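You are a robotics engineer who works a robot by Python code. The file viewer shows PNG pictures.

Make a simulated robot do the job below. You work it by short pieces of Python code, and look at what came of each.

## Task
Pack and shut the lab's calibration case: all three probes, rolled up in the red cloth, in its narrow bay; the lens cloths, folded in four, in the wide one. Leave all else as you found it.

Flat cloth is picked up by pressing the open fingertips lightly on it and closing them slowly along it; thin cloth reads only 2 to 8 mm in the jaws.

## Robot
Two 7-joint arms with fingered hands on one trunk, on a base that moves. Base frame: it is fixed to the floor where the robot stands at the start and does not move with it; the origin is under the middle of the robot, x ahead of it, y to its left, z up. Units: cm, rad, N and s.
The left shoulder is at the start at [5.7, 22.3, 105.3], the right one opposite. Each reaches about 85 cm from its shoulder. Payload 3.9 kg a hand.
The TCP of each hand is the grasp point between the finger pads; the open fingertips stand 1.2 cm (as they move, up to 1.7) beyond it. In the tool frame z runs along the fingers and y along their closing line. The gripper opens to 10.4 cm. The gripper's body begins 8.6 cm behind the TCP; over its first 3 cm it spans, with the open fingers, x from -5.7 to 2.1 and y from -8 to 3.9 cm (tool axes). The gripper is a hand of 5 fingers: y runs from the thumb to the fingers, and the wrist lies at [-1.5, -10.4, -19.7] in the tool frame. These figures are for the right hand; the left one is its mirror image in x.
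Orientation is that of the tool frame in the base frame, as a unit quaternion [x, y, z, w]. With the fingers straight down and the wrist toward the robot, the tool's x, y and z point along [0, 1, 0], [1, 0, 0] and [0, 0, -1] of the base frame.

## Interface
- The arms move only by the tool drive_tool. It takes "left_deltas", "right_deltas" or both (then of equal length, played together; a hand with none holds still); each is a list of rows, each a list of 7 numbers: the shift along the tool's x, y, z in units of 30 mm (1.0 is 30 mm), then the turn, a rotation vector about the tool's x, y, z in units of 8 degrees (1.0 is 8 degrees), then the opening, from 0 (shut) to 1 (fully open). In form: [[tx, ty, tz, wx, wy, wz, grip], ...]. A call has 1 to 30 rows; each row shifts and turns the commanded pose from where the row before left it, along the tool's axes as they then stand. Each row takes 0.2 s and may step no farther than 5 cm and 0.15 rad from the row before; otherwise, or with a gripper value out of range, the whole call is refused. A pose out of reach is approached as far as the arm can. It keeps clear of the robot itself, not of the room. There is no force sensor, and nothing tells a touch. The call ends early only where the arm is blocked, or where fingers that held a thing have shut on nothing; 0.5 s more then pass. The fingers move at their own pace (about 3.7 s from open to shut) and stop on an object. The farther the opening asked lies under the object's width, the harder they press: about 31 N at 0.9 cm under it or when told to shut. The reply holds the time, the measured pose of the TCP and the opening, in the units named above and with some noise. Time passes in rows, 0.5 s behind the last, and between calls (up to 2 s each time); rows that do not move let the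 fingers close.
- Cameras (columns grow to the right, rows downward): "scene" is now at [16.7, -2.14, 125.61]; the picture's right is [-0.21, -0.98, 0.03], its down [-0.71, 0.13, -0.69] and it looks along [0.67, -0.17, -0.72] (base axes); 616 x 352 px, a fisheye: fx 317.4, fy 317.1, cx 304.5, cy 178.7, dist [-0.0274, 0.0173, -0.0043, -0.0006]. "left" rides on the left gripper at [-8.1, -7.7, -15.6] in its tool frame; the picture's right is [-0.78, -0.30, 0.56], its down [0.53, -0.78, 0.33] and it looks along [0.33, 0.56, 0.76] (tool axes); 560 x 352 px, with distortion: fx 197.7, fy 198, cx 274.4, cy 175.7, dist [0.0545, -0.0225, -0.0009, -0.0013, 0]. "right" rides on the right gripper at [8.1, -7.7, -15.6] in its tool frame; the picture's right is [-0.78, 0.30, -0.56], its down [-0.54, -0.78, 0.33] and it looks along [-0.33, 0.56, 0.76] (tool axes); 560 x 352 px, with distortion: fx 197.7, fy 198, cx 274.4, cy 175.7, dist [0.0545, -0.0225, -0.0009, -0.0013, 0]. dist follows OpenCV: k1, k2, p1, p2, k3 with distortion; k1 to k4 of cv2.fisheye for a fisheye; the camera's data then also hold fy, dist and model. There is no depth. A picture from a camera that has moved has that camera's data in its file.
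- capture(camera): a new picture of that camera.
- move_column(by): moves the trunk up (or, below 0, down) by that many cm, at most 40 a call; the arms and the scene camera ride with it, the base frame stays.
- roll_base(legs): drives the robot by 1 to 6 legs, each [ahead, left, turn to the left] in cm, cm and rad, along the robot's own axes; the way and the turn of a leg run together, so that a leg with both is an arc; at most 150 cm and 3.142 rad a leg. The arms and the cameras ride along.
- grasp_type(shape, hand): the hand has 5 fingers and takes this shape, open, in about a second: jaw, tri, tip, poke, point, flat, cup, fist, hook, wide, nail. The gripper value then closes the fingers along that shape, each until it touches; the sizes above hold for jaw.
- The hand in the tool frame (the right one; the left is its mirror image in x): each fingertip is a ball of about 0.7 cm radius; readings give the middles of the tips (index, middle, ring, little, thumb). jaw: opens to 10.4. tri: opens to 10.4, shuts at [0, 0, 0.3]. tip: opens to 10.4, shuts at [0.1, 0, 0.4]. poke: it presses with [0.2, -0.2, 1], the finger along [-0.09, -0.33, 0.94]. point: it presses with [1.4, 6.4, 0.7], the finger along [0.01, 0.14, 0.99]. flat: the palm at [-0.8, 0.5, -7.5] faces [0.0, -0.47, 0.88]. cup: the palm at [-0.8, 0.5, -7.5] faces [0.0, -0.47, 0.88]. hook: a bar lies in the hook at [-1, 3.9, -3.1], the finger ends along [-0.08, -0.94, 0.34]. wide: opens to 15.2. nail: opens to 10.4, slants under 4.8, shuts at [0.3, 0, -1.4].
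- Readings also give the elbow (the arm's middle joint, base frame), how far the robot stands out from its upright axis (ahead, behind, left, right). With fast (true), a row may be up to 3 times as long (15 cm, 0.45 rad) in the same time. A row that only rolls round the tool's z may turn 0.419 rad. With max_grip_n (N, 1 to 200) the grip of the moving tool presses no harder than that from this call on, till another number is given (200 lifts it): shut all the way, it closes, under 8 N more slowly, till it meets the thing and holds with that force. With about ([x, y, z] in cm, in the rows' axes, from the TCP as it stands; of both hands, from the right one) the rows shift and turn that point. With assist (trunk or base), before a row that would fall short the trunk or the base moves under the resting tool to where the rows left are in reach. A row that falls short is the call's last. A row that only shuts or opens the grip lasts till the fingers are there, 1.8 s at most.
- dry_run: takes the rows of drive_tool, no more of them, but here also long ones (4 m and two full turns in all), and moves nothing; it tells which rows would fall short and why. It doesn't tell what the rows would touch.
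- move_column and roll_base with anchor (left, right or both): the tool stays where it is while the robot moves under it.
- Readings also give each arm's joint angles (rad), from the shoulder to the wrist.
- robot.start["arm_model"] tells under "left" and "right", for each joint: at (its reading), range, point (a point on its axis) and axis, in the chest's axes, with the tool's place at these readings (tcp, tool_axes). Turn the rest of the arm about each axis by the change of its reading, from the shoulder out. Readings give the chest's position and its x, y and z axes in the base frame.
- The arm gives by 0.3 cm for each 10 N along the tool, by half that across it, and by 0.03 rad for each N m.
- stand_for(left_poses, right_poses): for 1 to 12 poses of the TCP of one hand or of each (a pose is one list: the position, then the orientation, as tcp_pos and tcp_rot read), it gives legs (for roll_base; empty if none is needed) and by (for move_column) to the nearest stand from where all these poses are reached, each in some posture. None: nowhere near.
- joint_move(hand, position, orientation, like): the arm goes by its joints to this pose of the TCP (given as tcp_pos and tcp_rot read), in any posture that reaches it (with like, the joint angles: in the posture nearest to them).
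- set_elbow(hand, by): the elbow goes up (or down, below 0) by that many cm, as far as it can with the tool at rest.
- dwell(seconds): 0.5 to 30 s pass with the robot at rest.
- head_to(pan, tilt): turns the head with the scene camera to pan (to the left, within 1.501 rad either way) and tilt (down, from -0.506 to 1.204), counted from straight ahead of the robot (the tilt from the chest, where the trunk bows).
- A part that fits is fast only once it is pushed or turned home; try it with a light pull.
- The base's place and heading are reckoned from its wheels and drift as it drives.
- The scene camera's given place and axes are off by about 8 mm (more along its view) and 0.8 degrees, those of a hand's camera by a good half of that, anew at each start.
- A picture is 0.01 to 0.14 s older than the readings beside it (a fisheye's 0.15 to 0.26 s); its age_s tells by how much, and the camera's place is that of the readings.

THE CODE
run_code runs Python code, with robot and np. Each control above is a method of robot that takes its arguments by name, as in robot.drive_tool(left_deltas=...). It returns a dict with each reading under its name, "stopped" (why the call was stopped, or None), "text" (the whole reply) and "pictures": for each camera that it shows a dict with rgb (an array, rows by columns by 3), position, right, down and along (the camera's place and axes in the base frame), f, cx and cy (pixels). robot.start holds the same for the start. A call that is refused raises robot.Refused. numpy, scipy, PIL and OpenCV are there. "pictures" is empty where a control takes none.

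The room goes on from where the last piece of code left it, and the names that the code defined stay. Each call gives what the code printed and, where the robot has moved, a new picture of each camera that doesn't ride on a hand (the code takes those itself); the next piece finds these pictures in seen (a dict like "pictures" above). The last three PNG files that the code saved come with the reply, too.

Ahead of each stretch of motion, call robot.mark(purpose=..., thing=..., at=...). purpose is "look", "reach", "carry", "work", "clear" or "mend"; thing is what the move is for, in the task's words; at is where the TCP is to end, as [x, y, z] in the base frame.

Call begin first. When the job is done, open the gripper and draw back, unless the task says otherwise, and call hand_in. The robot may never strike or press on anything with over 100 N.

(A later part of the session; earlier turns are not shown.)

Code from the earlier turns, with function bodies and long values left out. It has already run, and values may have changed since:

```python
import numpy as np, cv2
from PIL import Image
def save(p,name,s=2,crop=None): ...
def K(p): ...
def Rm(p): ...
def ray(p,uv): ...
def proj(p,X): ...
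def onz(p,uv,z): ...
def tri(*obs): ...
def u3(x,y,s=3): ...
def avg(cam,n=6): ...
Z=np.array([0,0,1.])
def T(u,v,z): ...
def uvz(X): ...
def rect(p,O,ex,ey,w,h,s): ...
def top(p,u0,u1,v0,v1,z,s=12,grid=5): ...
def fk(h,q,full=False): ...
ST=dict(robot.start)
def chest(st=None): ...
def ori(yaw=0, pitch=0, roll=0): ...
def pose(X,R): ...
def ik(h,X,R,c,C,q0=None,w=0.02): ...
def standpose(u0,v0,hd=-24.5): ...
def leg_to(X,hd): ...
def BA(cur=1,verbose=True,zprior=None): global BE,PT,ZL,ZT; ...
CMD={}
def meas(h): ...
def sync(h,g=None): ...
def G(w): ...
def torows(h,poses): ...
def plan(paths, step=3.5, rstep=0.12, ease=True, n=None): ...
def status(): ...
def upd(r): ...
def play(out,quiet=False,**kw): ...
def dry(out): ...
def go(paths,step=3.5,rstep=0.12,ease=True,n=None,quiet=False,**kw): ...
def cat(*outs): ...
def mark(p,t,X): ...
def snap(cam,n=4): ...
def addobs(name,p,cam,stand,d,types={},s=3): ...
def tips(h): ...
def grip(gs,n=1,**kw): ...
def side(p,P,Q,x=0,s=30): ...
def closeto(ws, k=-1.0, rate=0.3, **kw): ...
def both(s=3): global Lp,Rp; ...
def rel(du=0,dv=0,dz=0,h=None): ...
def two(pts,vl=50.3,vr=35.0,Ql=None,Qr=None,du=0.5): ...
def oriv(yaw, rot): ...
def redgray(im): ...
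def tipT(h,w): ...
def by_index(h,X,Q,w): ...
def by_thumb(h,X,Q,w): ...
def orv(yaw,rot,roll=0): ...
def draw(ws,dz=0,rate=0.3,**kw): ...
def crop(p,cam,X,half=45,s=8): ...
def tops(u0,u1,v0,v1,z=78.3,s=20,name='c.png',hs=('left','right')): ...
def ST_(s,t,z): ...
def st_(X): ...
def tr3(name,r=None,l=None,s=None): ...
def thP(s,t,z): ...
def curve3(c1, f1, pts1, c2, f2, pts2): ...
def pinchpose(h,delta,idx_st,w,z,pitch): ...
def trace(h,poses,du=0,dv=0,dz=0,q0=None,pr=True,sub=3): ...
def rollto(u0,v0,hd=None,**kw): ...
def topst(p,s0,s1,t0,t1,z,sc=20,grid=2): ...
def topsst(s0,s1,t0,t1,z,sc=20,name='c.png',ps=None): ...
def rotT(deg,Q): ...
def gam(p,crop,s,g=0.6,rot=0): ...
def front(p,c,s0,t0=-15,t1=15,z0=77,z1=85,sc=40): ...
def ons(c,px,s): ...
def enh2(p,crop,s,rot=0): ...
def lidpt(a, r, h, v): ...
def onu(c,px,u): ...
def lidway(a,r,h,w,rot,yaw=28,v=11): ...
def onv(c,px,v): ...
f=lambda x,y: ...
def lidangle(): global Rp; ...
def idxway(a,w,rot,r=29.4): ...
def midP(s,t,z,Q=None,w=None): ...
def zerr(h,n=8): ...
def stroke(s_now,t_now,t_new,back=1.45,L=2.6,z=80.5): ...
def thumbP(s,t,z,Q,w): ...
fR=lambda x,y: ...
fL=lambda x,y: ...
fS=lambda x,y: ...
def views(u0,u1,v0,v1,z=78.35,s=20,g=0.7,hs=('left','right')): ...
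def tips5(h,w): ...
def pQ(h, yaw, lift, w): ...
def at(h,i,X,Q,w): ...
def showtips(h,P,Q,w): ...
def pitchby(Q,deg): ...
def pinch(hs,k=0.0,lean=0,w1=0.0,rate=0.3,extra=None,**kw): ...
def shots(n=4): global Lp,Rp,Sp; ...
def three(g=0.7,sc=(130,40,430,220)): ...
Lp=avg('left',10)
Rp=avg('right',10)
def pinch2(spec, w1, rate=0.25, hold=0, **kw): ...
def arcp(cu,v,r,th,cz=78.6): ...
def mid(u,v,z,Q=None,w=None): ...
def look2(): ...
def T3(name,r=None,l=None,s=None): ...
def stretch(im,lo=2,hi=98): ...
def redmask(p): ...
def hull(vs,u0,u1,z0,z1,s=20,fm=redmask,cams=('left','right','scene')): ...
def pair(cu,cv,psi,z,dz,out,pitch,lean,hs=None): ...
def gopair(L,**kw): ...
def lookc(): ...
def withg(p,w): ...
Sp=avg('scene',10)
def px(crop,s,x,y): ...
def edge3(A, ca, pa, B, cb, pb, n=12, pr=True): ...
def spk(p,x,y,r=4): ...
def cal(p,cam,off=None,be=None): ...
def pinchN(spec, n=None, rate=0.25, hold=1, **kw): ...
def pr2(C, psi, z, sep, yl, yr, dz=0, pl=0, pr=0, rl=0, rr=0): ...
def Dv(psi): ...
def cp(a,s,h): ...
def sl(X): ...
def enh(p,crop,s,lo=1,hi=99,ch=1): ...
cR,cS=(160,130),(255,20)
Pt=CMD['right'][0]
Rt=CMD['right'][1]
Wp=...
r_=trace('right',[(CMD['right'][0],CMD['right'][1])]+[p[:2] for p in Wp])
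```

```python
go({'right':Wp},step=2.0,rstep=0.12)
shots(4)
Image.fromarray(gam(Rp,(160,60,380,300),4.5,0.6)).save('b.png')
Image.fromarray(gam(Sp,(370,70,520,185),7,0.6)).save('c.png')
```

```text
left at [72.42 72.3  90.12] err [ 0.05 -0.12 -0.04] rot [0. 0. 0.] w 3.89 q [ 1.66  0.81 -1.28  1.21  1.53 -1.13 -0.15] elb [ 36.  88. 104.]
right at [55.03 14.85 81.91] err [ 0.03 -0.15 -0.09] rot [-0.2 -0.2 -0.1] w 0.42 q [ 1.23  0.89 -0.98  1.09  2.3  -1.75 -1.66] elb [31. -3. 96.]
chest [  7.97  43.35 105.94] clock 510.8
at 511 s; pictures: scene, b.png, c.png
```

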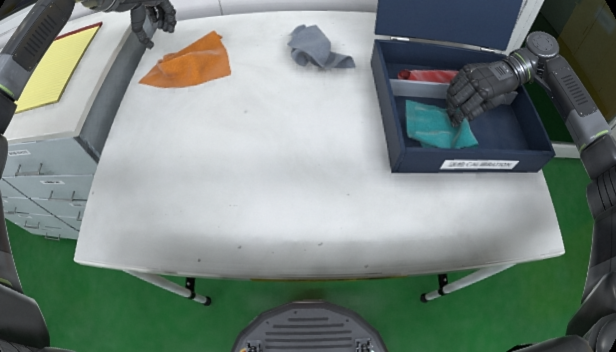

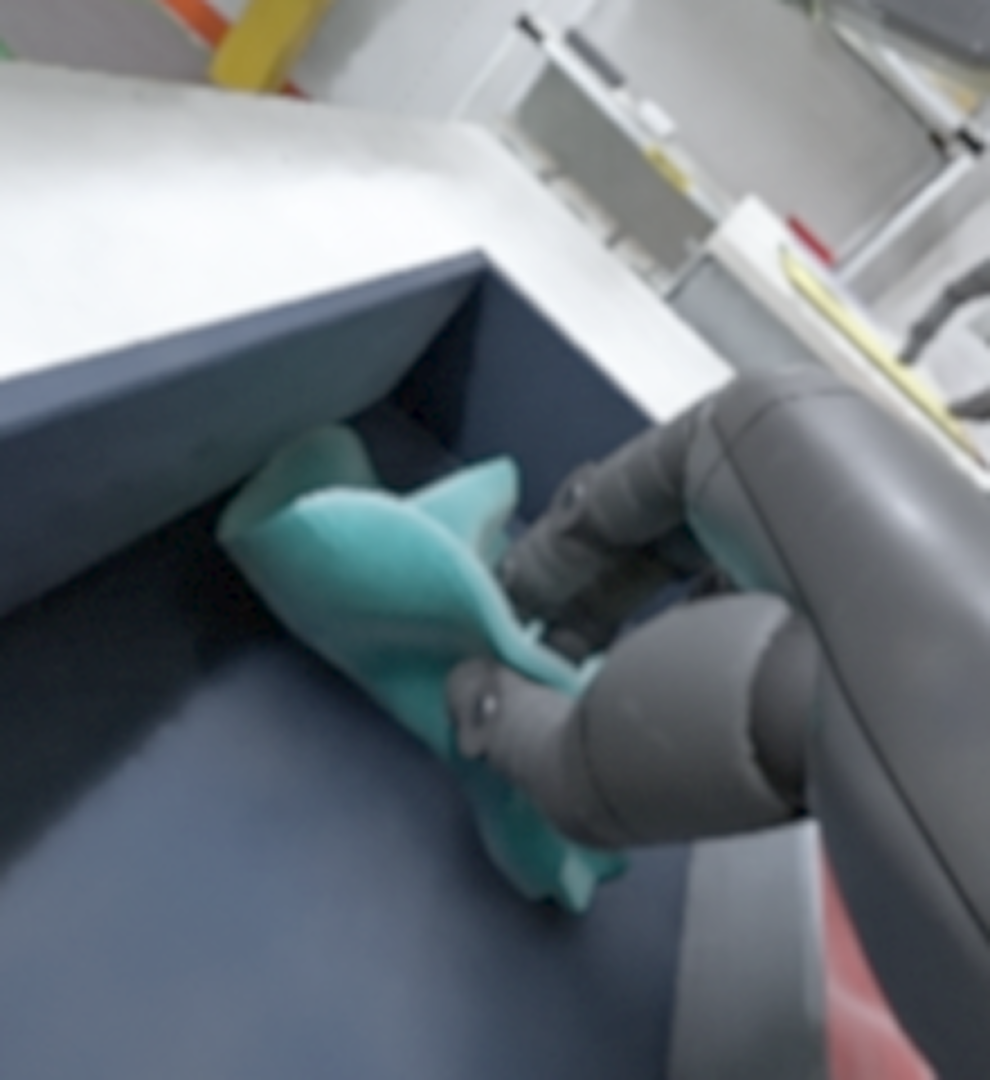

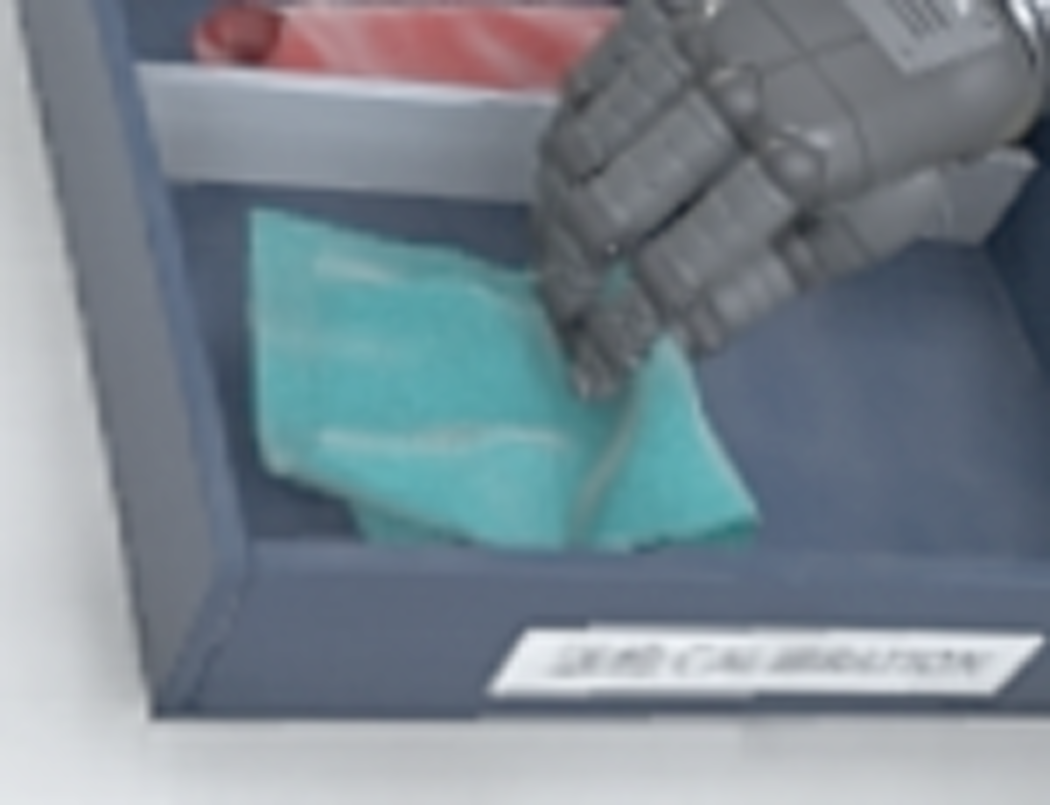

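```python
shots(8); views(44,66,4,30,79.4,36,0.6,hs=('right',))
cR,cS=(160,60),(370,70)
for n,r,s in(('top crease corner',(512,460),(275,470)),('bulge',(220,535),(758,522)),('bottom corner',(345,425),(358,515))):
    X=T3(n,px(cR,4.5,*r),None,px(cS,7,*s))
```

```text
top crease corner [51.83 25.48 81.27] [2.6, 2.2]
bulge [49.14 12.32 82.06] [4.2, 1.9]
bottom corner [48.94 22.95 80.49] [10.9, 8.5]
at 511 s; pictures: a.png, b.png, c.png
```

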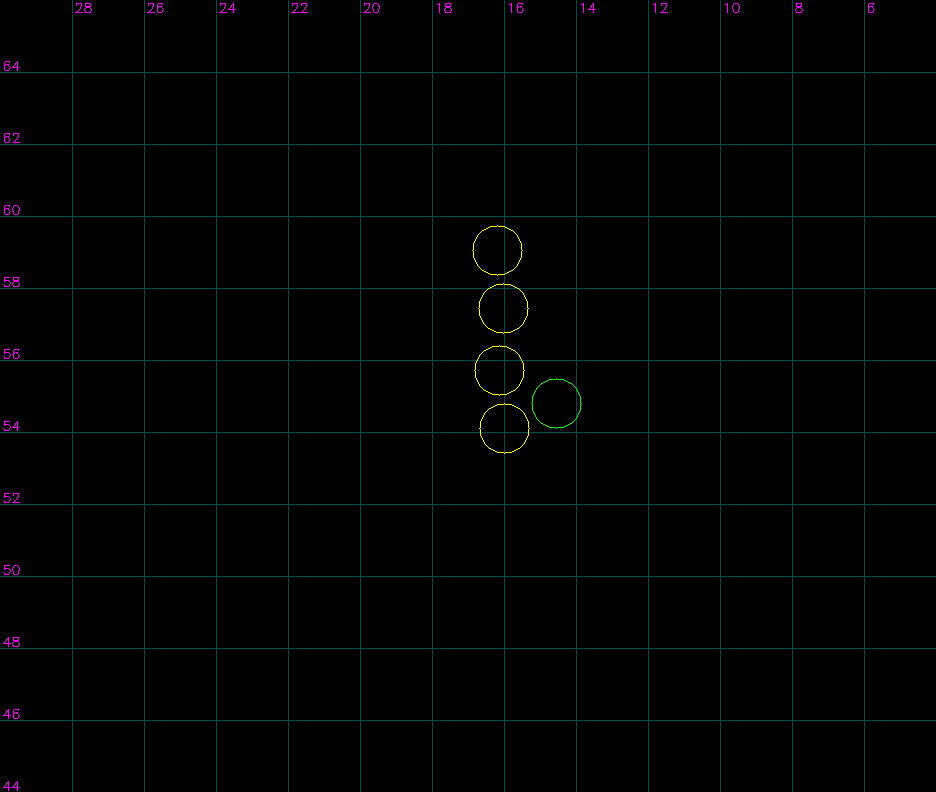

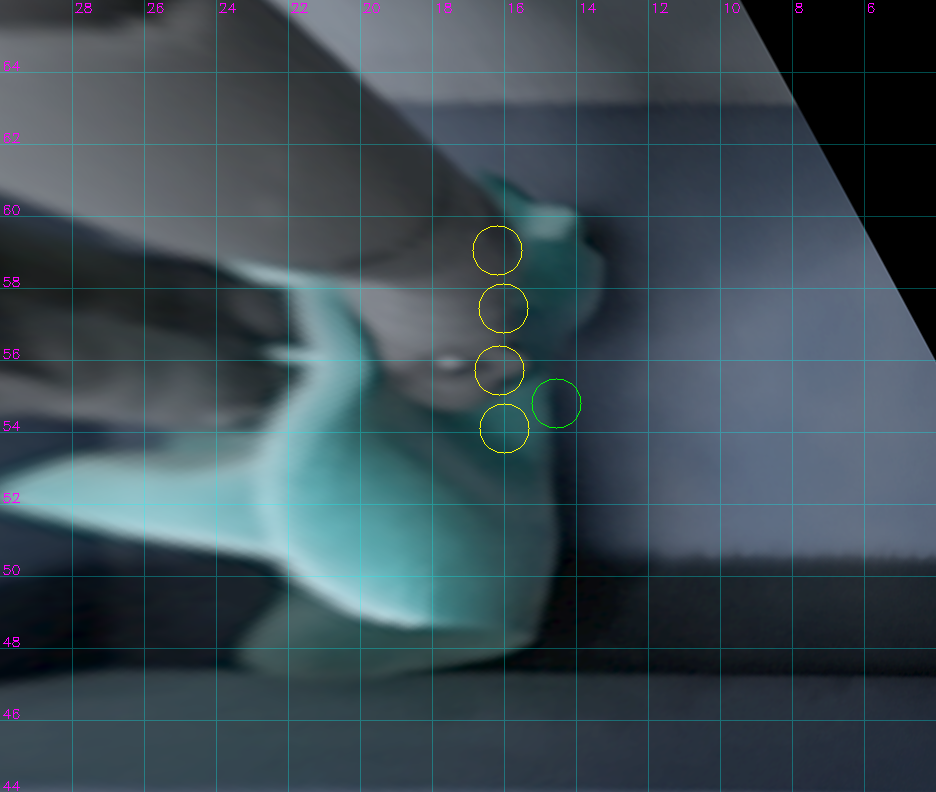

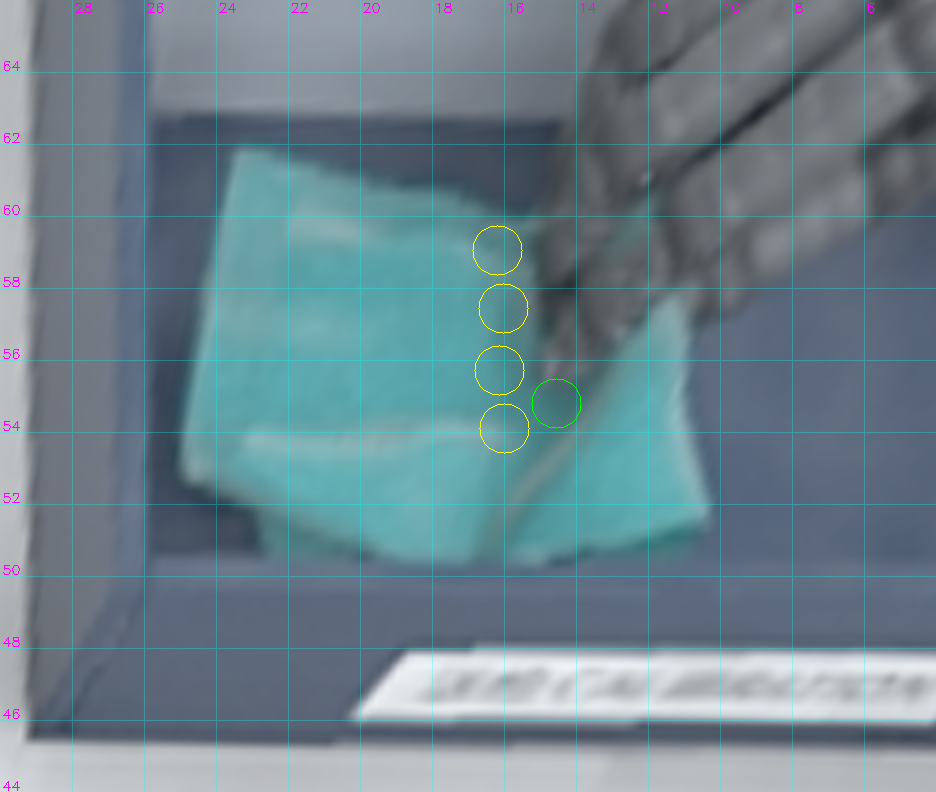

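```python
def release_tilt(h,yaw,p0,p1,w1,zi,back,zt,n=7,w0=None):
    # open with the fingers nearly still while the thumb draws out; index ends at height zi, moved 'back' toward the thumb
    P,R,g=CMD[h]; w0=w0 or max(0.4,ST[h+'_opening'] if (h+'_opening') in ST else 0.5)
    Xi=P+R@tips5(h,w0)[0]; d=T(np.cos(np.radians(yaw)),np.sin(np.radians(yaw)),0); rows=[]
    for i in range(1,n+1):
        f=i/n; R2=ori(yaw,p0+(p1-p0)*f); w=w0+0.1+(w1-w0-0.1)*f
        X=Xi+Z*(zi-Xi[2])*f-d*back*f; P2_=at(h,0,X,R2,w); P2_=P2_+Z*max(0,zt-(P2_+R2@tips5(h,w)[4])[2]); rows.append((P2_,R2,G(w)))
    return rows
go({'right':[(T(55.1,14.6,81.1),ori(108,28),None)]},n=2,quiet=True)
rows=release_tilt('right',108,28,8,4.0,81.0,1.2,79.9,w0=0.5)
for k in(0,3,6): showtips('right',rows[k][0],rows[k][1],rows[k][2]*10.4)
p,R,_=rows[-1]; print([uvz(p+R@np.array(k)).round(1).tolist() for k in([0,-8,-8.6],[-5.7,-8,-8.6],[0,-6.5,-4])])
mark('clear','teal lens cloth',rows[-1][0])
play({'right':rows+[rows[-1]]})
shots(2);shots(4)
Image.fromarray(gam(Rp,(160,60,380,300),4.5,0.6)).save('b.png')
Image.fromarray(gam(Sp,(370,70,520,185),7,0.6)).save('c.png')
```

```text
right [55.24 14.18 81.  ] [[54.3, 15.2, 81.2], [55.9, 15.8, 81.2], [57.5, 16.2, 81.5], [59.0, 16.3, 82.7], [55.6, 13.2, 80.2]]
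right [55.61 13.02 80.9 ] [[54.4, 14.7, 81.1], [56.0, 15.3, 81.1], [57.6, 15.7, 81.4], [59.0, 16.1, 82.7], [56.2, 11.2, 80.1]]
right [56.   11.84 81.02] [[54.6, 14.2, 81.0], [56.2, 14.8, 81.0], [57.8, 15.3, 81.4], [59.1, 15.8, 82.6], [56.8, 9.3, 80.4]]
[[58.8, 3.2, 88.4], [64.2, 4.9, 88.4], [58.2, 5.2, 84.1]]
left at [72.4  72.32 90.12] err [ 0.04 -0.1  -0.04] rot [0. 0. 0.] w 3.89 q [ 1.66  0.81 -1.28  1.21  1.53 -1.13 -0.15] elb [ 36.  88. 104.]
right at [56.07 11.75 80.98] err [ 0.07 -0.09 -0.04] rot [ 0.1  0.1 -0.1] w 3.83 q [ 1.32  0.93 -1.07  1.2   2.08 -1.7  -1.61] elb [31. -4. 98.]
chest [  7.96  43.35 105.93] clock 514.0
at 514 s; pictures: scene, b.png, c.png
```

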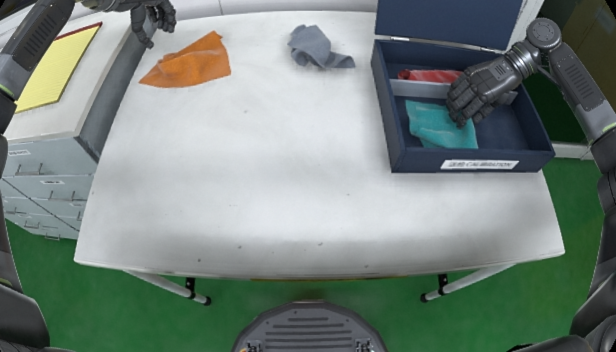

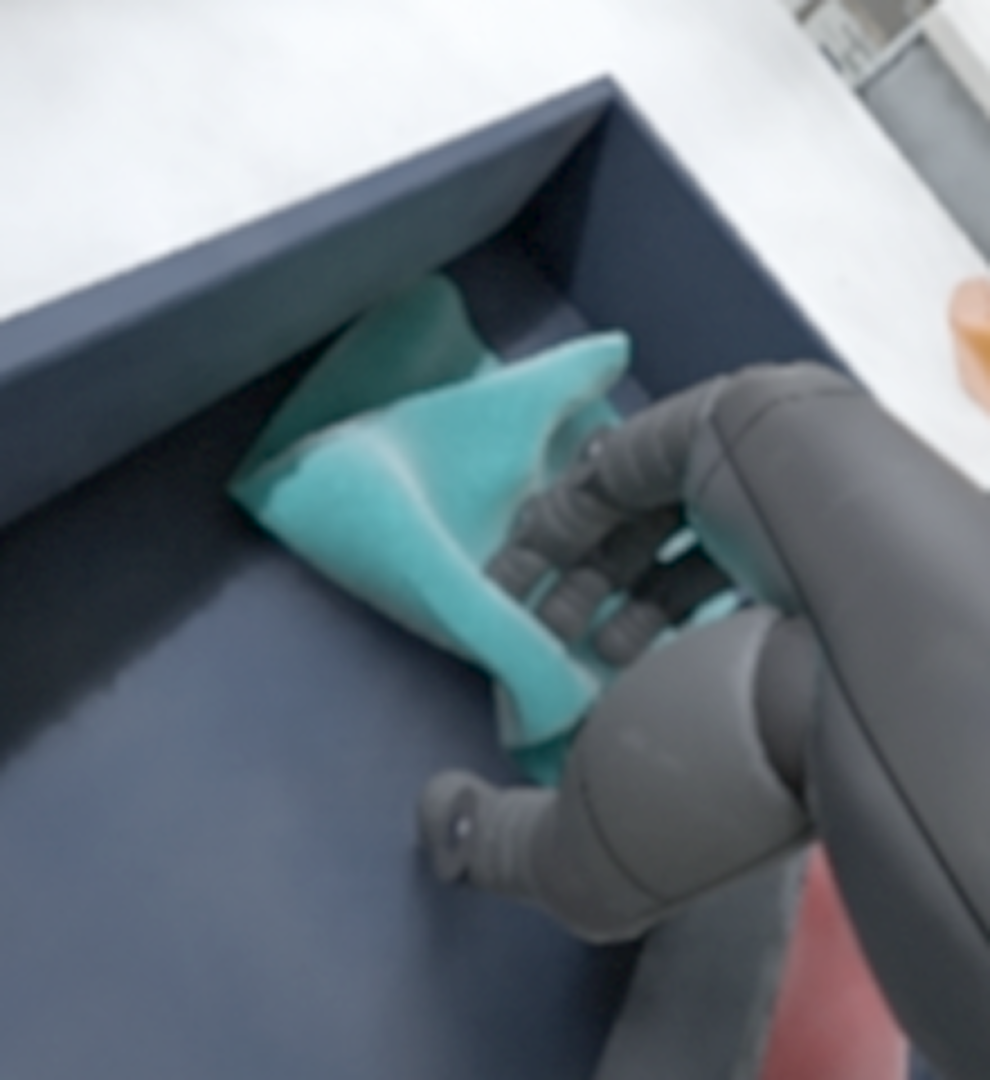

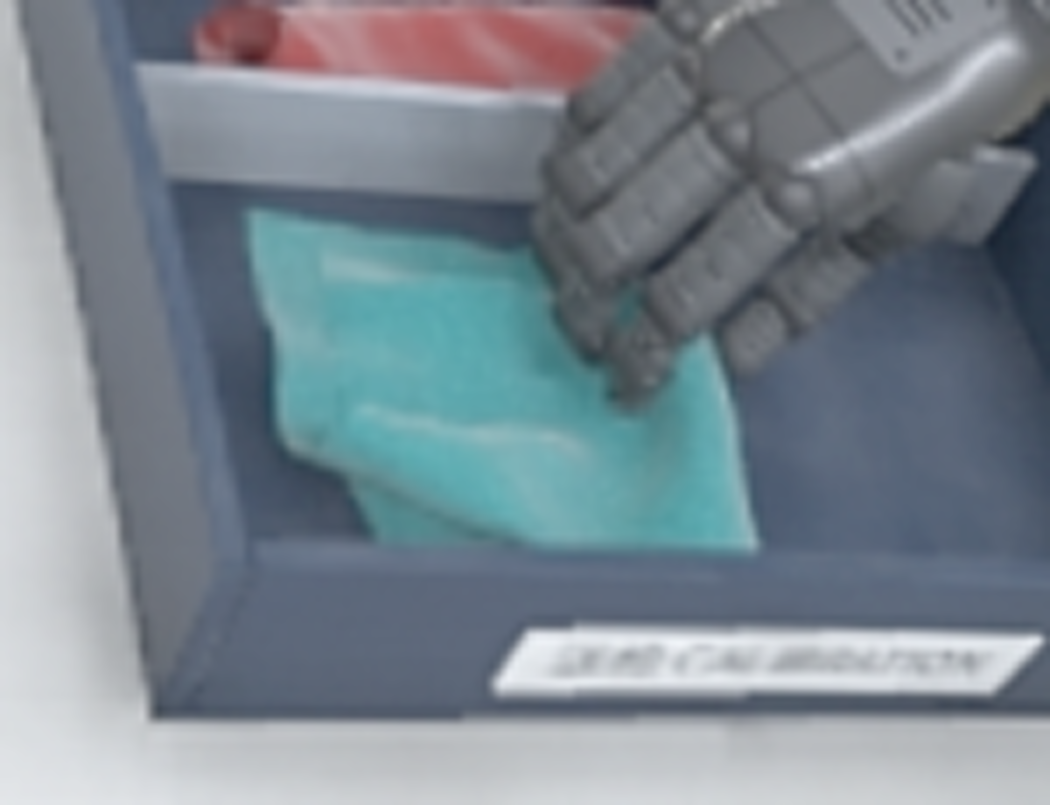

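```python
mark('work','teal lens cloth (smooth the fold)',T(55,9.6,80.4))
Qw=ori(98,8,3.5); ww=4.0
pa=at('right',1,T(55,12.4,80.35),Qw,ww); showtips('right',pa,Qw,ww)
print([uvz(pa+Qw@np.array(k)).round(1).tolist() for k in([0,-8,-8.6],[0,-6.5,-4])])
go({'right':[(pa,Qw,None)]},n=5,quiet=True)
go({'right':[(pa+Z*2,Qw,None),(T(54.5,13.5,86.5),ori(95,4),None)]},step=2)
shots(6); views(44,66,4,30,79.6,36,0.6,hs=())
Image.fromarray(gam(Rp,(160,60,380,300),4.5,0.6)).save('a.png')
```

```text
right [54.32  9.52 80.43] [[53.3, 12.1, 80.4], [55.0, 12.4, 80.4], [56.7, 12.6, 80.6], [58.1, 12.9, 81.8], [54.7, 6.8, 79.8]]
[[56.1, 0.6, 87.8], [55.5, 2.6, 83.5]]
left at [72.41 72.33 90.11] err [ 0.05 -0.09 -0.05] rot [0. 0. 0.] w 3.89 q [ 1.66  0.81 -1.28  1.21  1.53 -1.13 -0.15] elb [ 36.  88. 104.]
right at [54.51 13.53 86.46] err [ 0.01  0.03 -0.04] rot [-0.2  0.1 -0.1] w 4.04 q [ 1.38  1.07 -1.04  1.49  2.06 -1.54 -1.24] elb [ 28.  -7. 100.]
chest [  7.96  43.37 105.91] clock 516.9
at 517 s; pictures: scene, b.png, c.png, a.png
```

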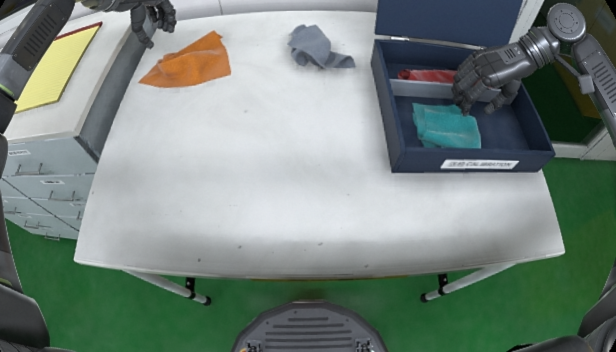

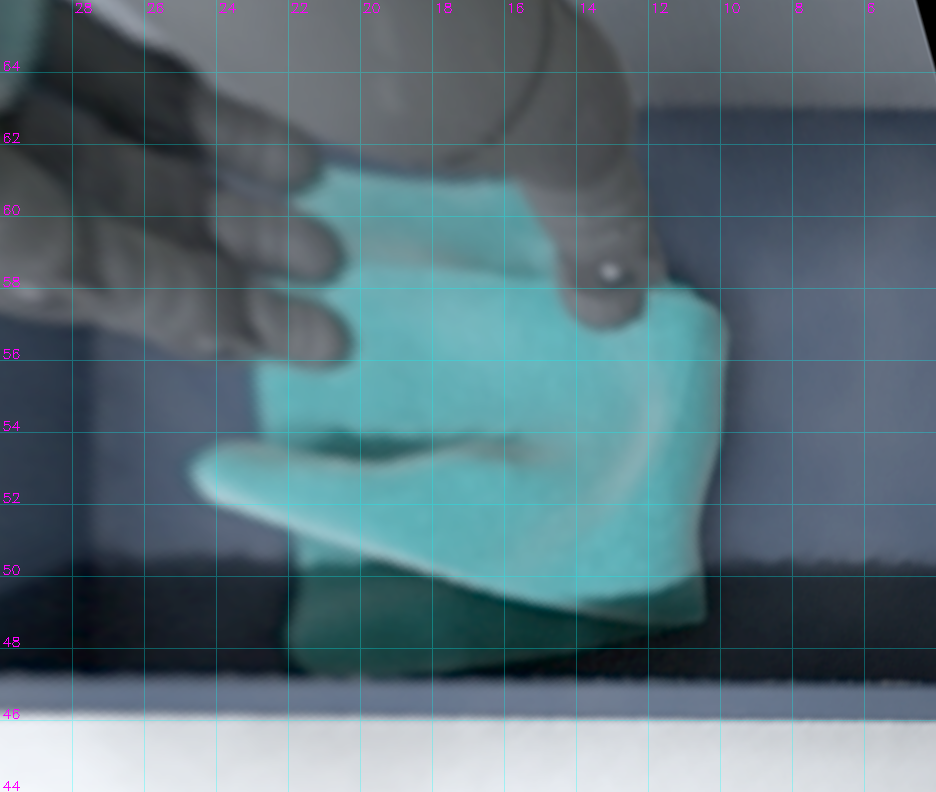

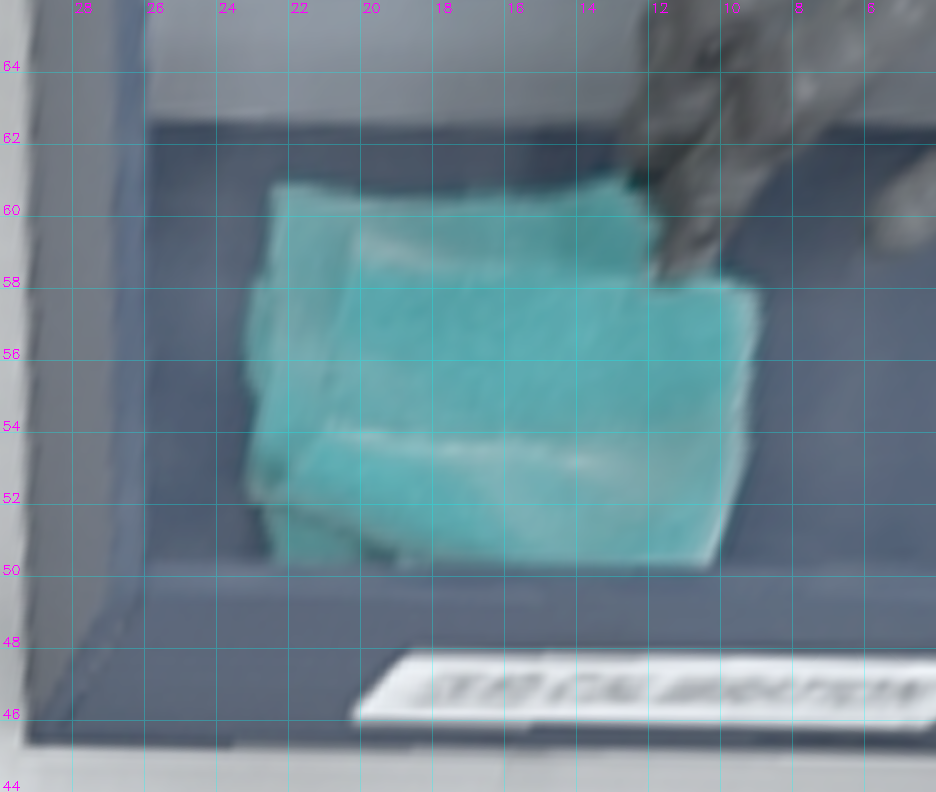

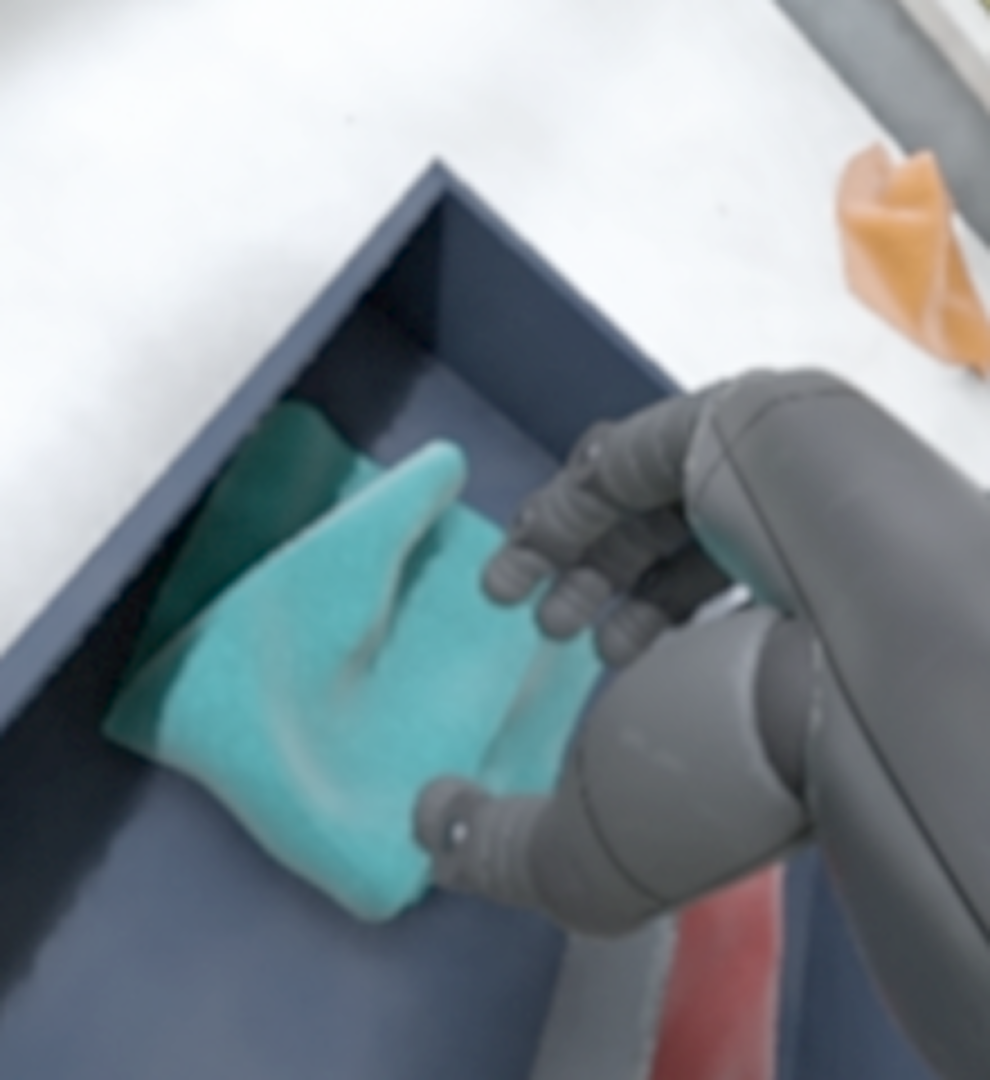

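```python
mark('work','teal lens cloth (smooth the edge)',T(51,17.8,80.8))
Qw=ori(92,-7,2)
pts=[T(56,20.2,82.8),T(55.2,20.4,80.75),T(53,20.4,80.6),T(50.6,20.4,80.5),T(50.2,20.4,82.5)]
Ww=[(at('right',0,x,Qw,4.0),Qw,None) for x in pts]
showtips('right',Ww[3][0],Qw,4.0); print([uvz(Ww[3][0]+Qw@np.array(k)).round(1).tolist() for k in([2.4,0,-3],[2.4,6.8,-4],[2.4,-7,-5])])
go({'right':Ww+[(T(52,18,88),ori(85,0),None)]},step=1.5)
shots(6); views(44,66,4,30,79.6,36,0.6,hs=())
Image.fromarray(gam(Rp,(160,60,380,300),4.5,0.6)).save('a.png')
```

```text
right [51.31 17.79 81.21] [[50.6, 20.4, 80.5], [52.3, 20.5, 80.4], [54.0, 20.6, 80.7], [55.4, 21.0, 81.9], [51.4, 15.0, 81.3]]
[[49.0, 18.1, 84.3], [48.8, 25.0, 84.4], [49.3, 11.4, 87.1]]
left at [72.39 72.32 90.15] err [ 0.02 -0.1  -0.01] rot [0. 0. 0.] w 3.89 q [ 1.66  0.81 -1.28  1.21  1.53 -1.13 -0.15] elb [ 36.  88. 104.]
right at [52.08 17.96 87.98] err [ 0.08 -0.04 -0.02] rot [ 0.1  0.1 -0. ] w 4.04 q [ 1.39  1.11 -1.04  1.77  1.96 -1.39 -0.87] elb [ 27.  -8. 101.]
chest [  7.92  43.36 105.95] clock 520.5
at 521 s; pictures: scene, b.png, c.png, a.png
```

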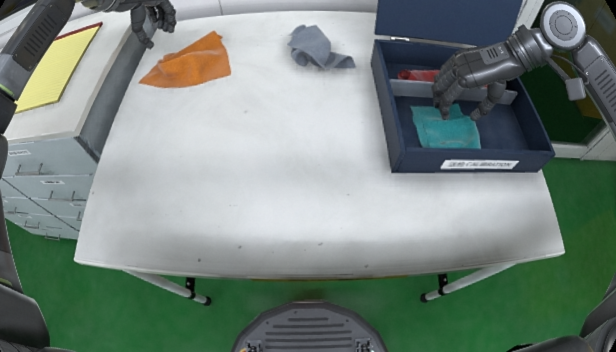

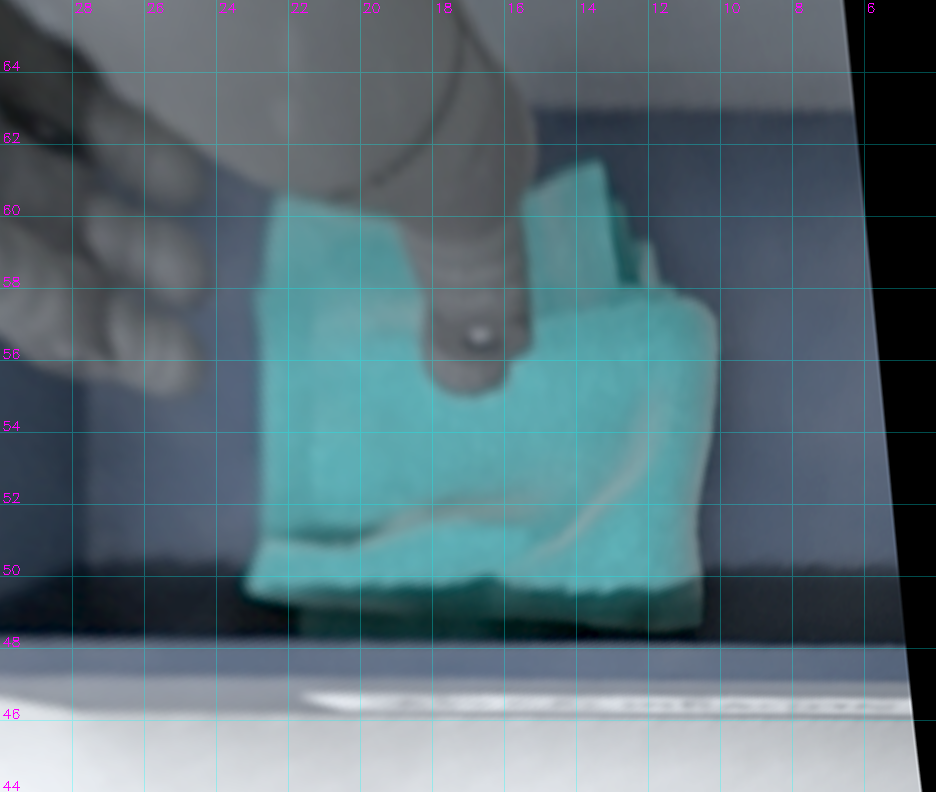

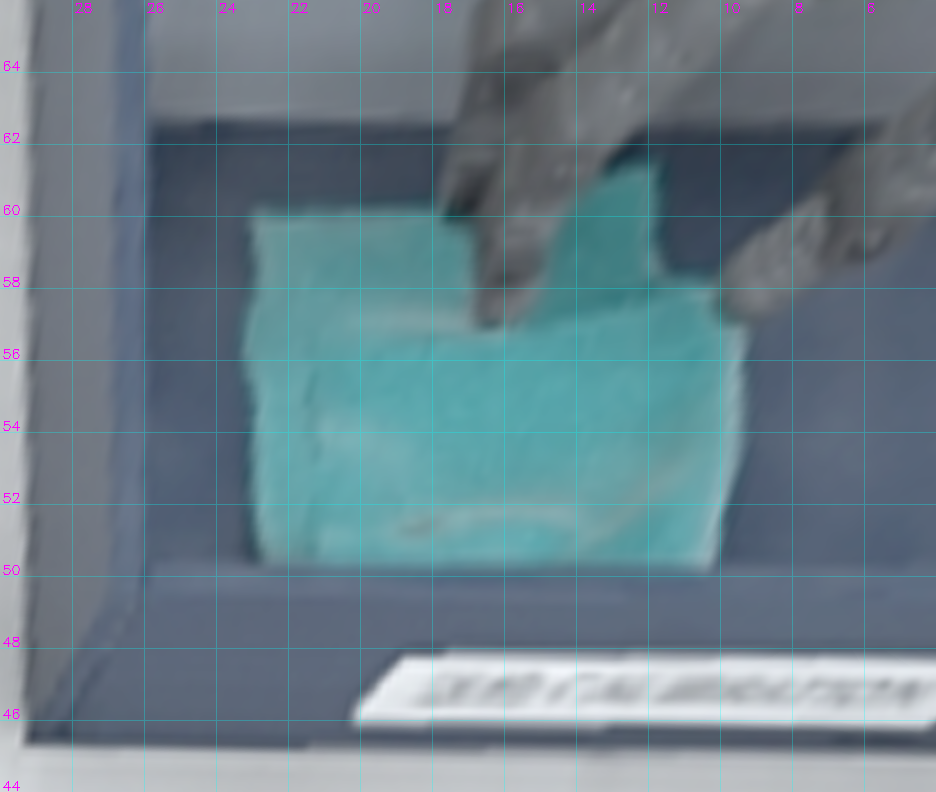

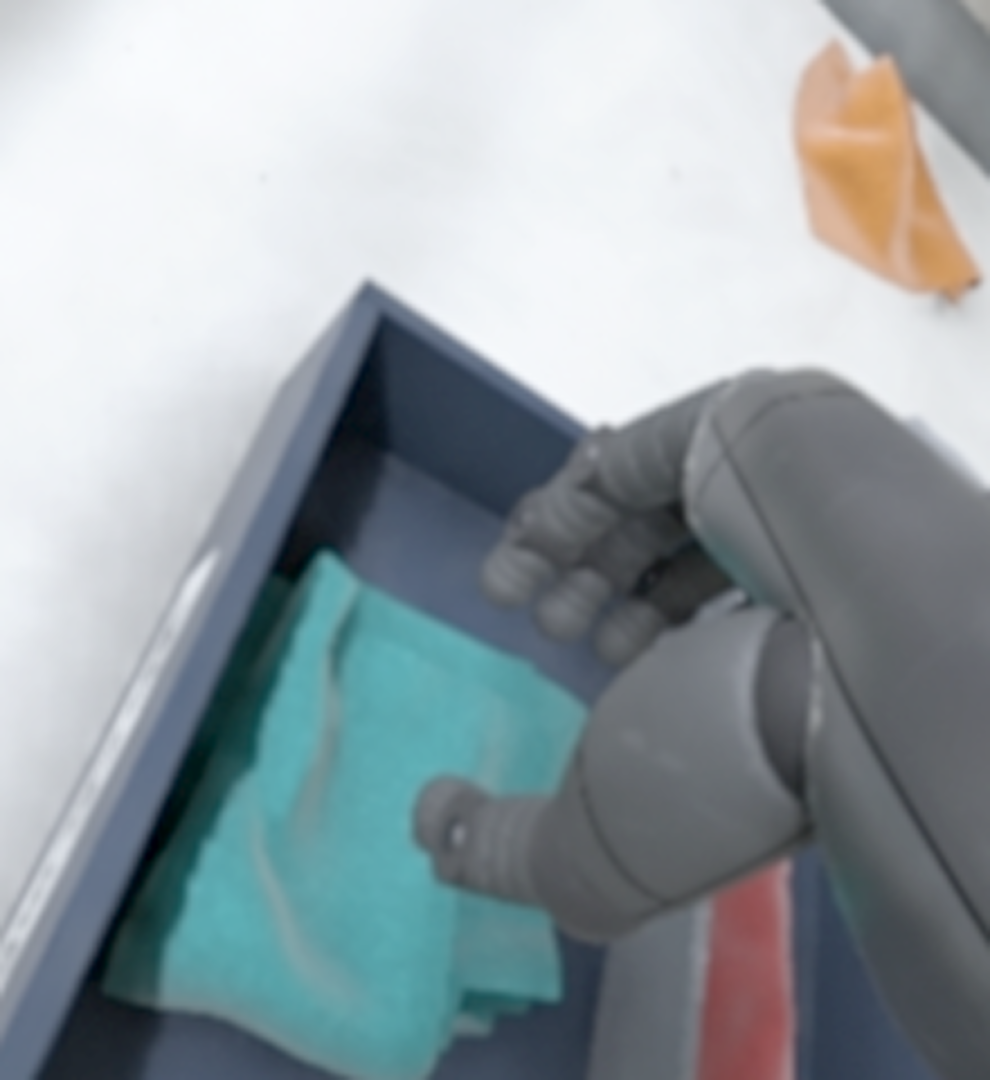

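```python
mark('reach','orange lens cloth',T(72,61,79))
Wr=[(T(54,30,92),ori(70),None),(T(62,46,91),ori(48),None),(T(69,57,88),ori(36),G(4.3))]
c_now,C_now=chest(); print(trace('right',[(CMD['right'][0],CMD['right'][1])]+[p[:2] for p in Wr]+[(T(73.5,62,79),ori(36))]))
print(trace('left',[(CMD['left'][0],CMD['left'][1]),(T(73.5,79,79),ori(-44))]))
Image.fromarray(top(cal(Lp,'left'),62,94,54,88,78.5,28,2)).save('b.png')
Image.fromarray(top(cal(Sp,'scene'),62,94,54,88,78.5,28,2)).save('a.png')
Image.fromarray(gam(Sp,(130,20,240,100),9,0.8)).save('c.png')
```

```text
right [52. 18. 88.] [ 1.38  1.12 -1.04  1.77  1.95 -1.39 -0.87] err 0.00
   right [54. 30. 92.] [ 1.53  0.87 -1.1   1.87  1.7  -1.28 -0.25] err 0.00
   right [62. 46. 91.] [ 1.63  0.37 -1.26  1.57  1.26 -1.23  0.34] err 0.00
   right [69. 57. 88.] [ 1.66 -0.06 -1.34  0.99  1.12 -1.13  0.44] err 0.00
   right [74. 62. 79.] [ 1.6  -0.39 -1.55  0.32  1.38 -0.8   0.13] err 0.92
(np.float64(0.92), np.float64(0.01))
   left [72. 72. 90.] [ 1.66  0.8  -1.28  1.2   1.53 -1.13 -0.15] err 0.00
   left [74. 79. 79.] [ 1.47  0.72 -1.18  0.78  1.76 -1.12 -0.86] err 0.00
(np.float64(0.0), np.float64(0.75))
at 521 s; pictures: b.png, a.png, c.png
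```

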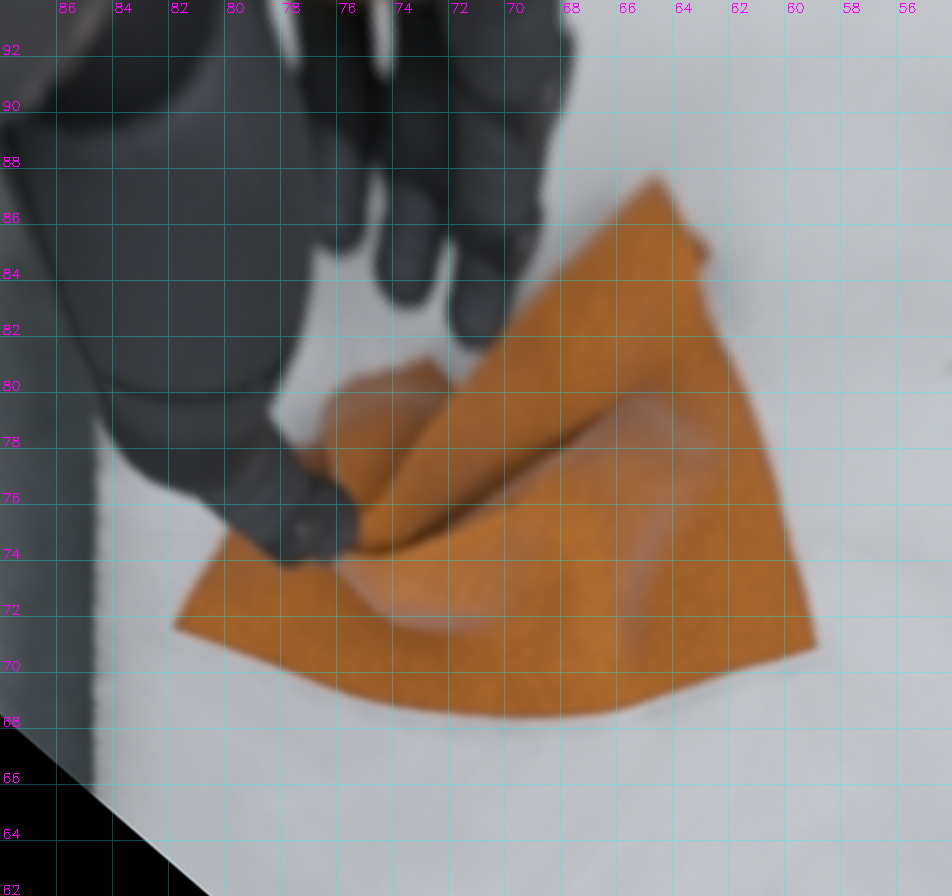

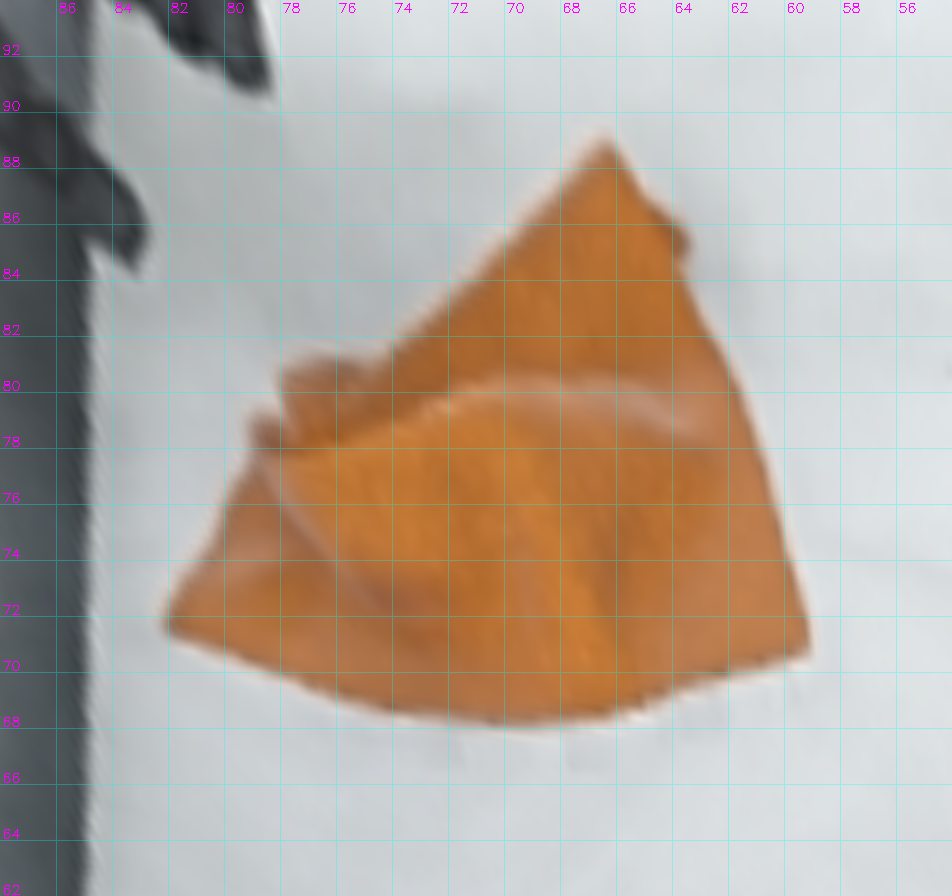

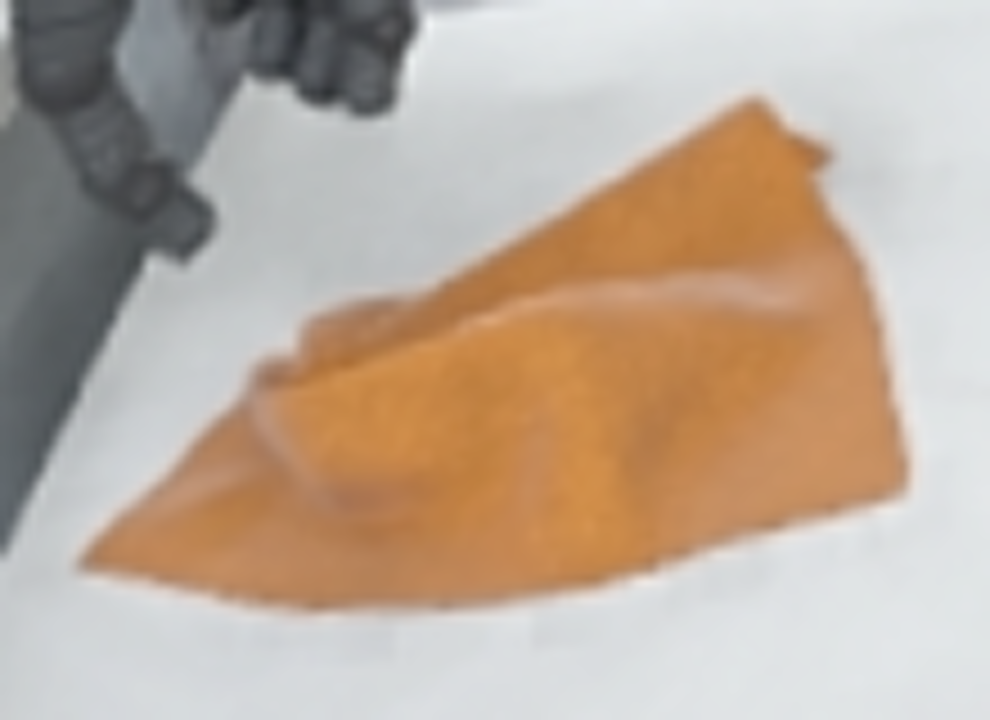

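```python
print({k:v for k,v in ST.items() if 'stand' in k or 'out' in k})
for q in[(428/2,575/2),(857/2,570/2),(400/2,560/2)]:
    pass
save(Sp,'a.png',2)
q=dict(Sp); q['rgb']=((Sp['rgb']/255.)**0.6*255).astype(np.uint8)
Image.fromarray(top(cal(q,'scene'),0,70,-10,110,4,8,10)).save('b.png')
c_now,C_now=chest()
for du,dv in((2,6),(2,9),(0,10),(2,12),(4,6)):
    print(du,dv,trace('right',[(T(69,57,88),ori(36)),(T(73.8,62,79),ori(36))],du,dv,pr=False,q0=[1.66,0.1,-1.34,1.2,1.12,-1.13,0.44]),ik('right',T(73.8,62,79),ori(36),c_now+T(du,dv,0),C_now,np.array([1.5,0,-1.4,1,1.2,-1,0.3]),w=0.2)[0].round(2))
```

```text
{'stands out': [73.0, 42.0, 52.0, 58.0], "right joints allow a turn about the tool's z of": [3.491, -2.443], "left joints allow a turn about the tool's z of": [0.873, -2.269]}
2 6 (np.float64(0.0), np.float64(0.3)) [ 1.55 -0.1  -1.42  0.8   1.13 -0.94  0.32]
2 9 (np.float64(0.0), np.float64(0.4)) [ 1.54  0.   -1.42  0.91  1.12 -0.95  0.34]
0 10 (np.float64(0.0), np.float64(0.37)) [ 1.54 -0.03 -1.39  0.79  1.18 -0.93  0.22]
2 12 (np.float64(0.0), np.float64(0.49)) [ 1.53  0.09 -1.41  1.01  1.12 -0.96  0.33]
4 6 (np.float64(0.0), np.float64(0.36)) [ 1.54 -0.04 -1.43  0.95  1.07 -0.97  0.43]
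at 521 s; pictures: a.png, b.png
```

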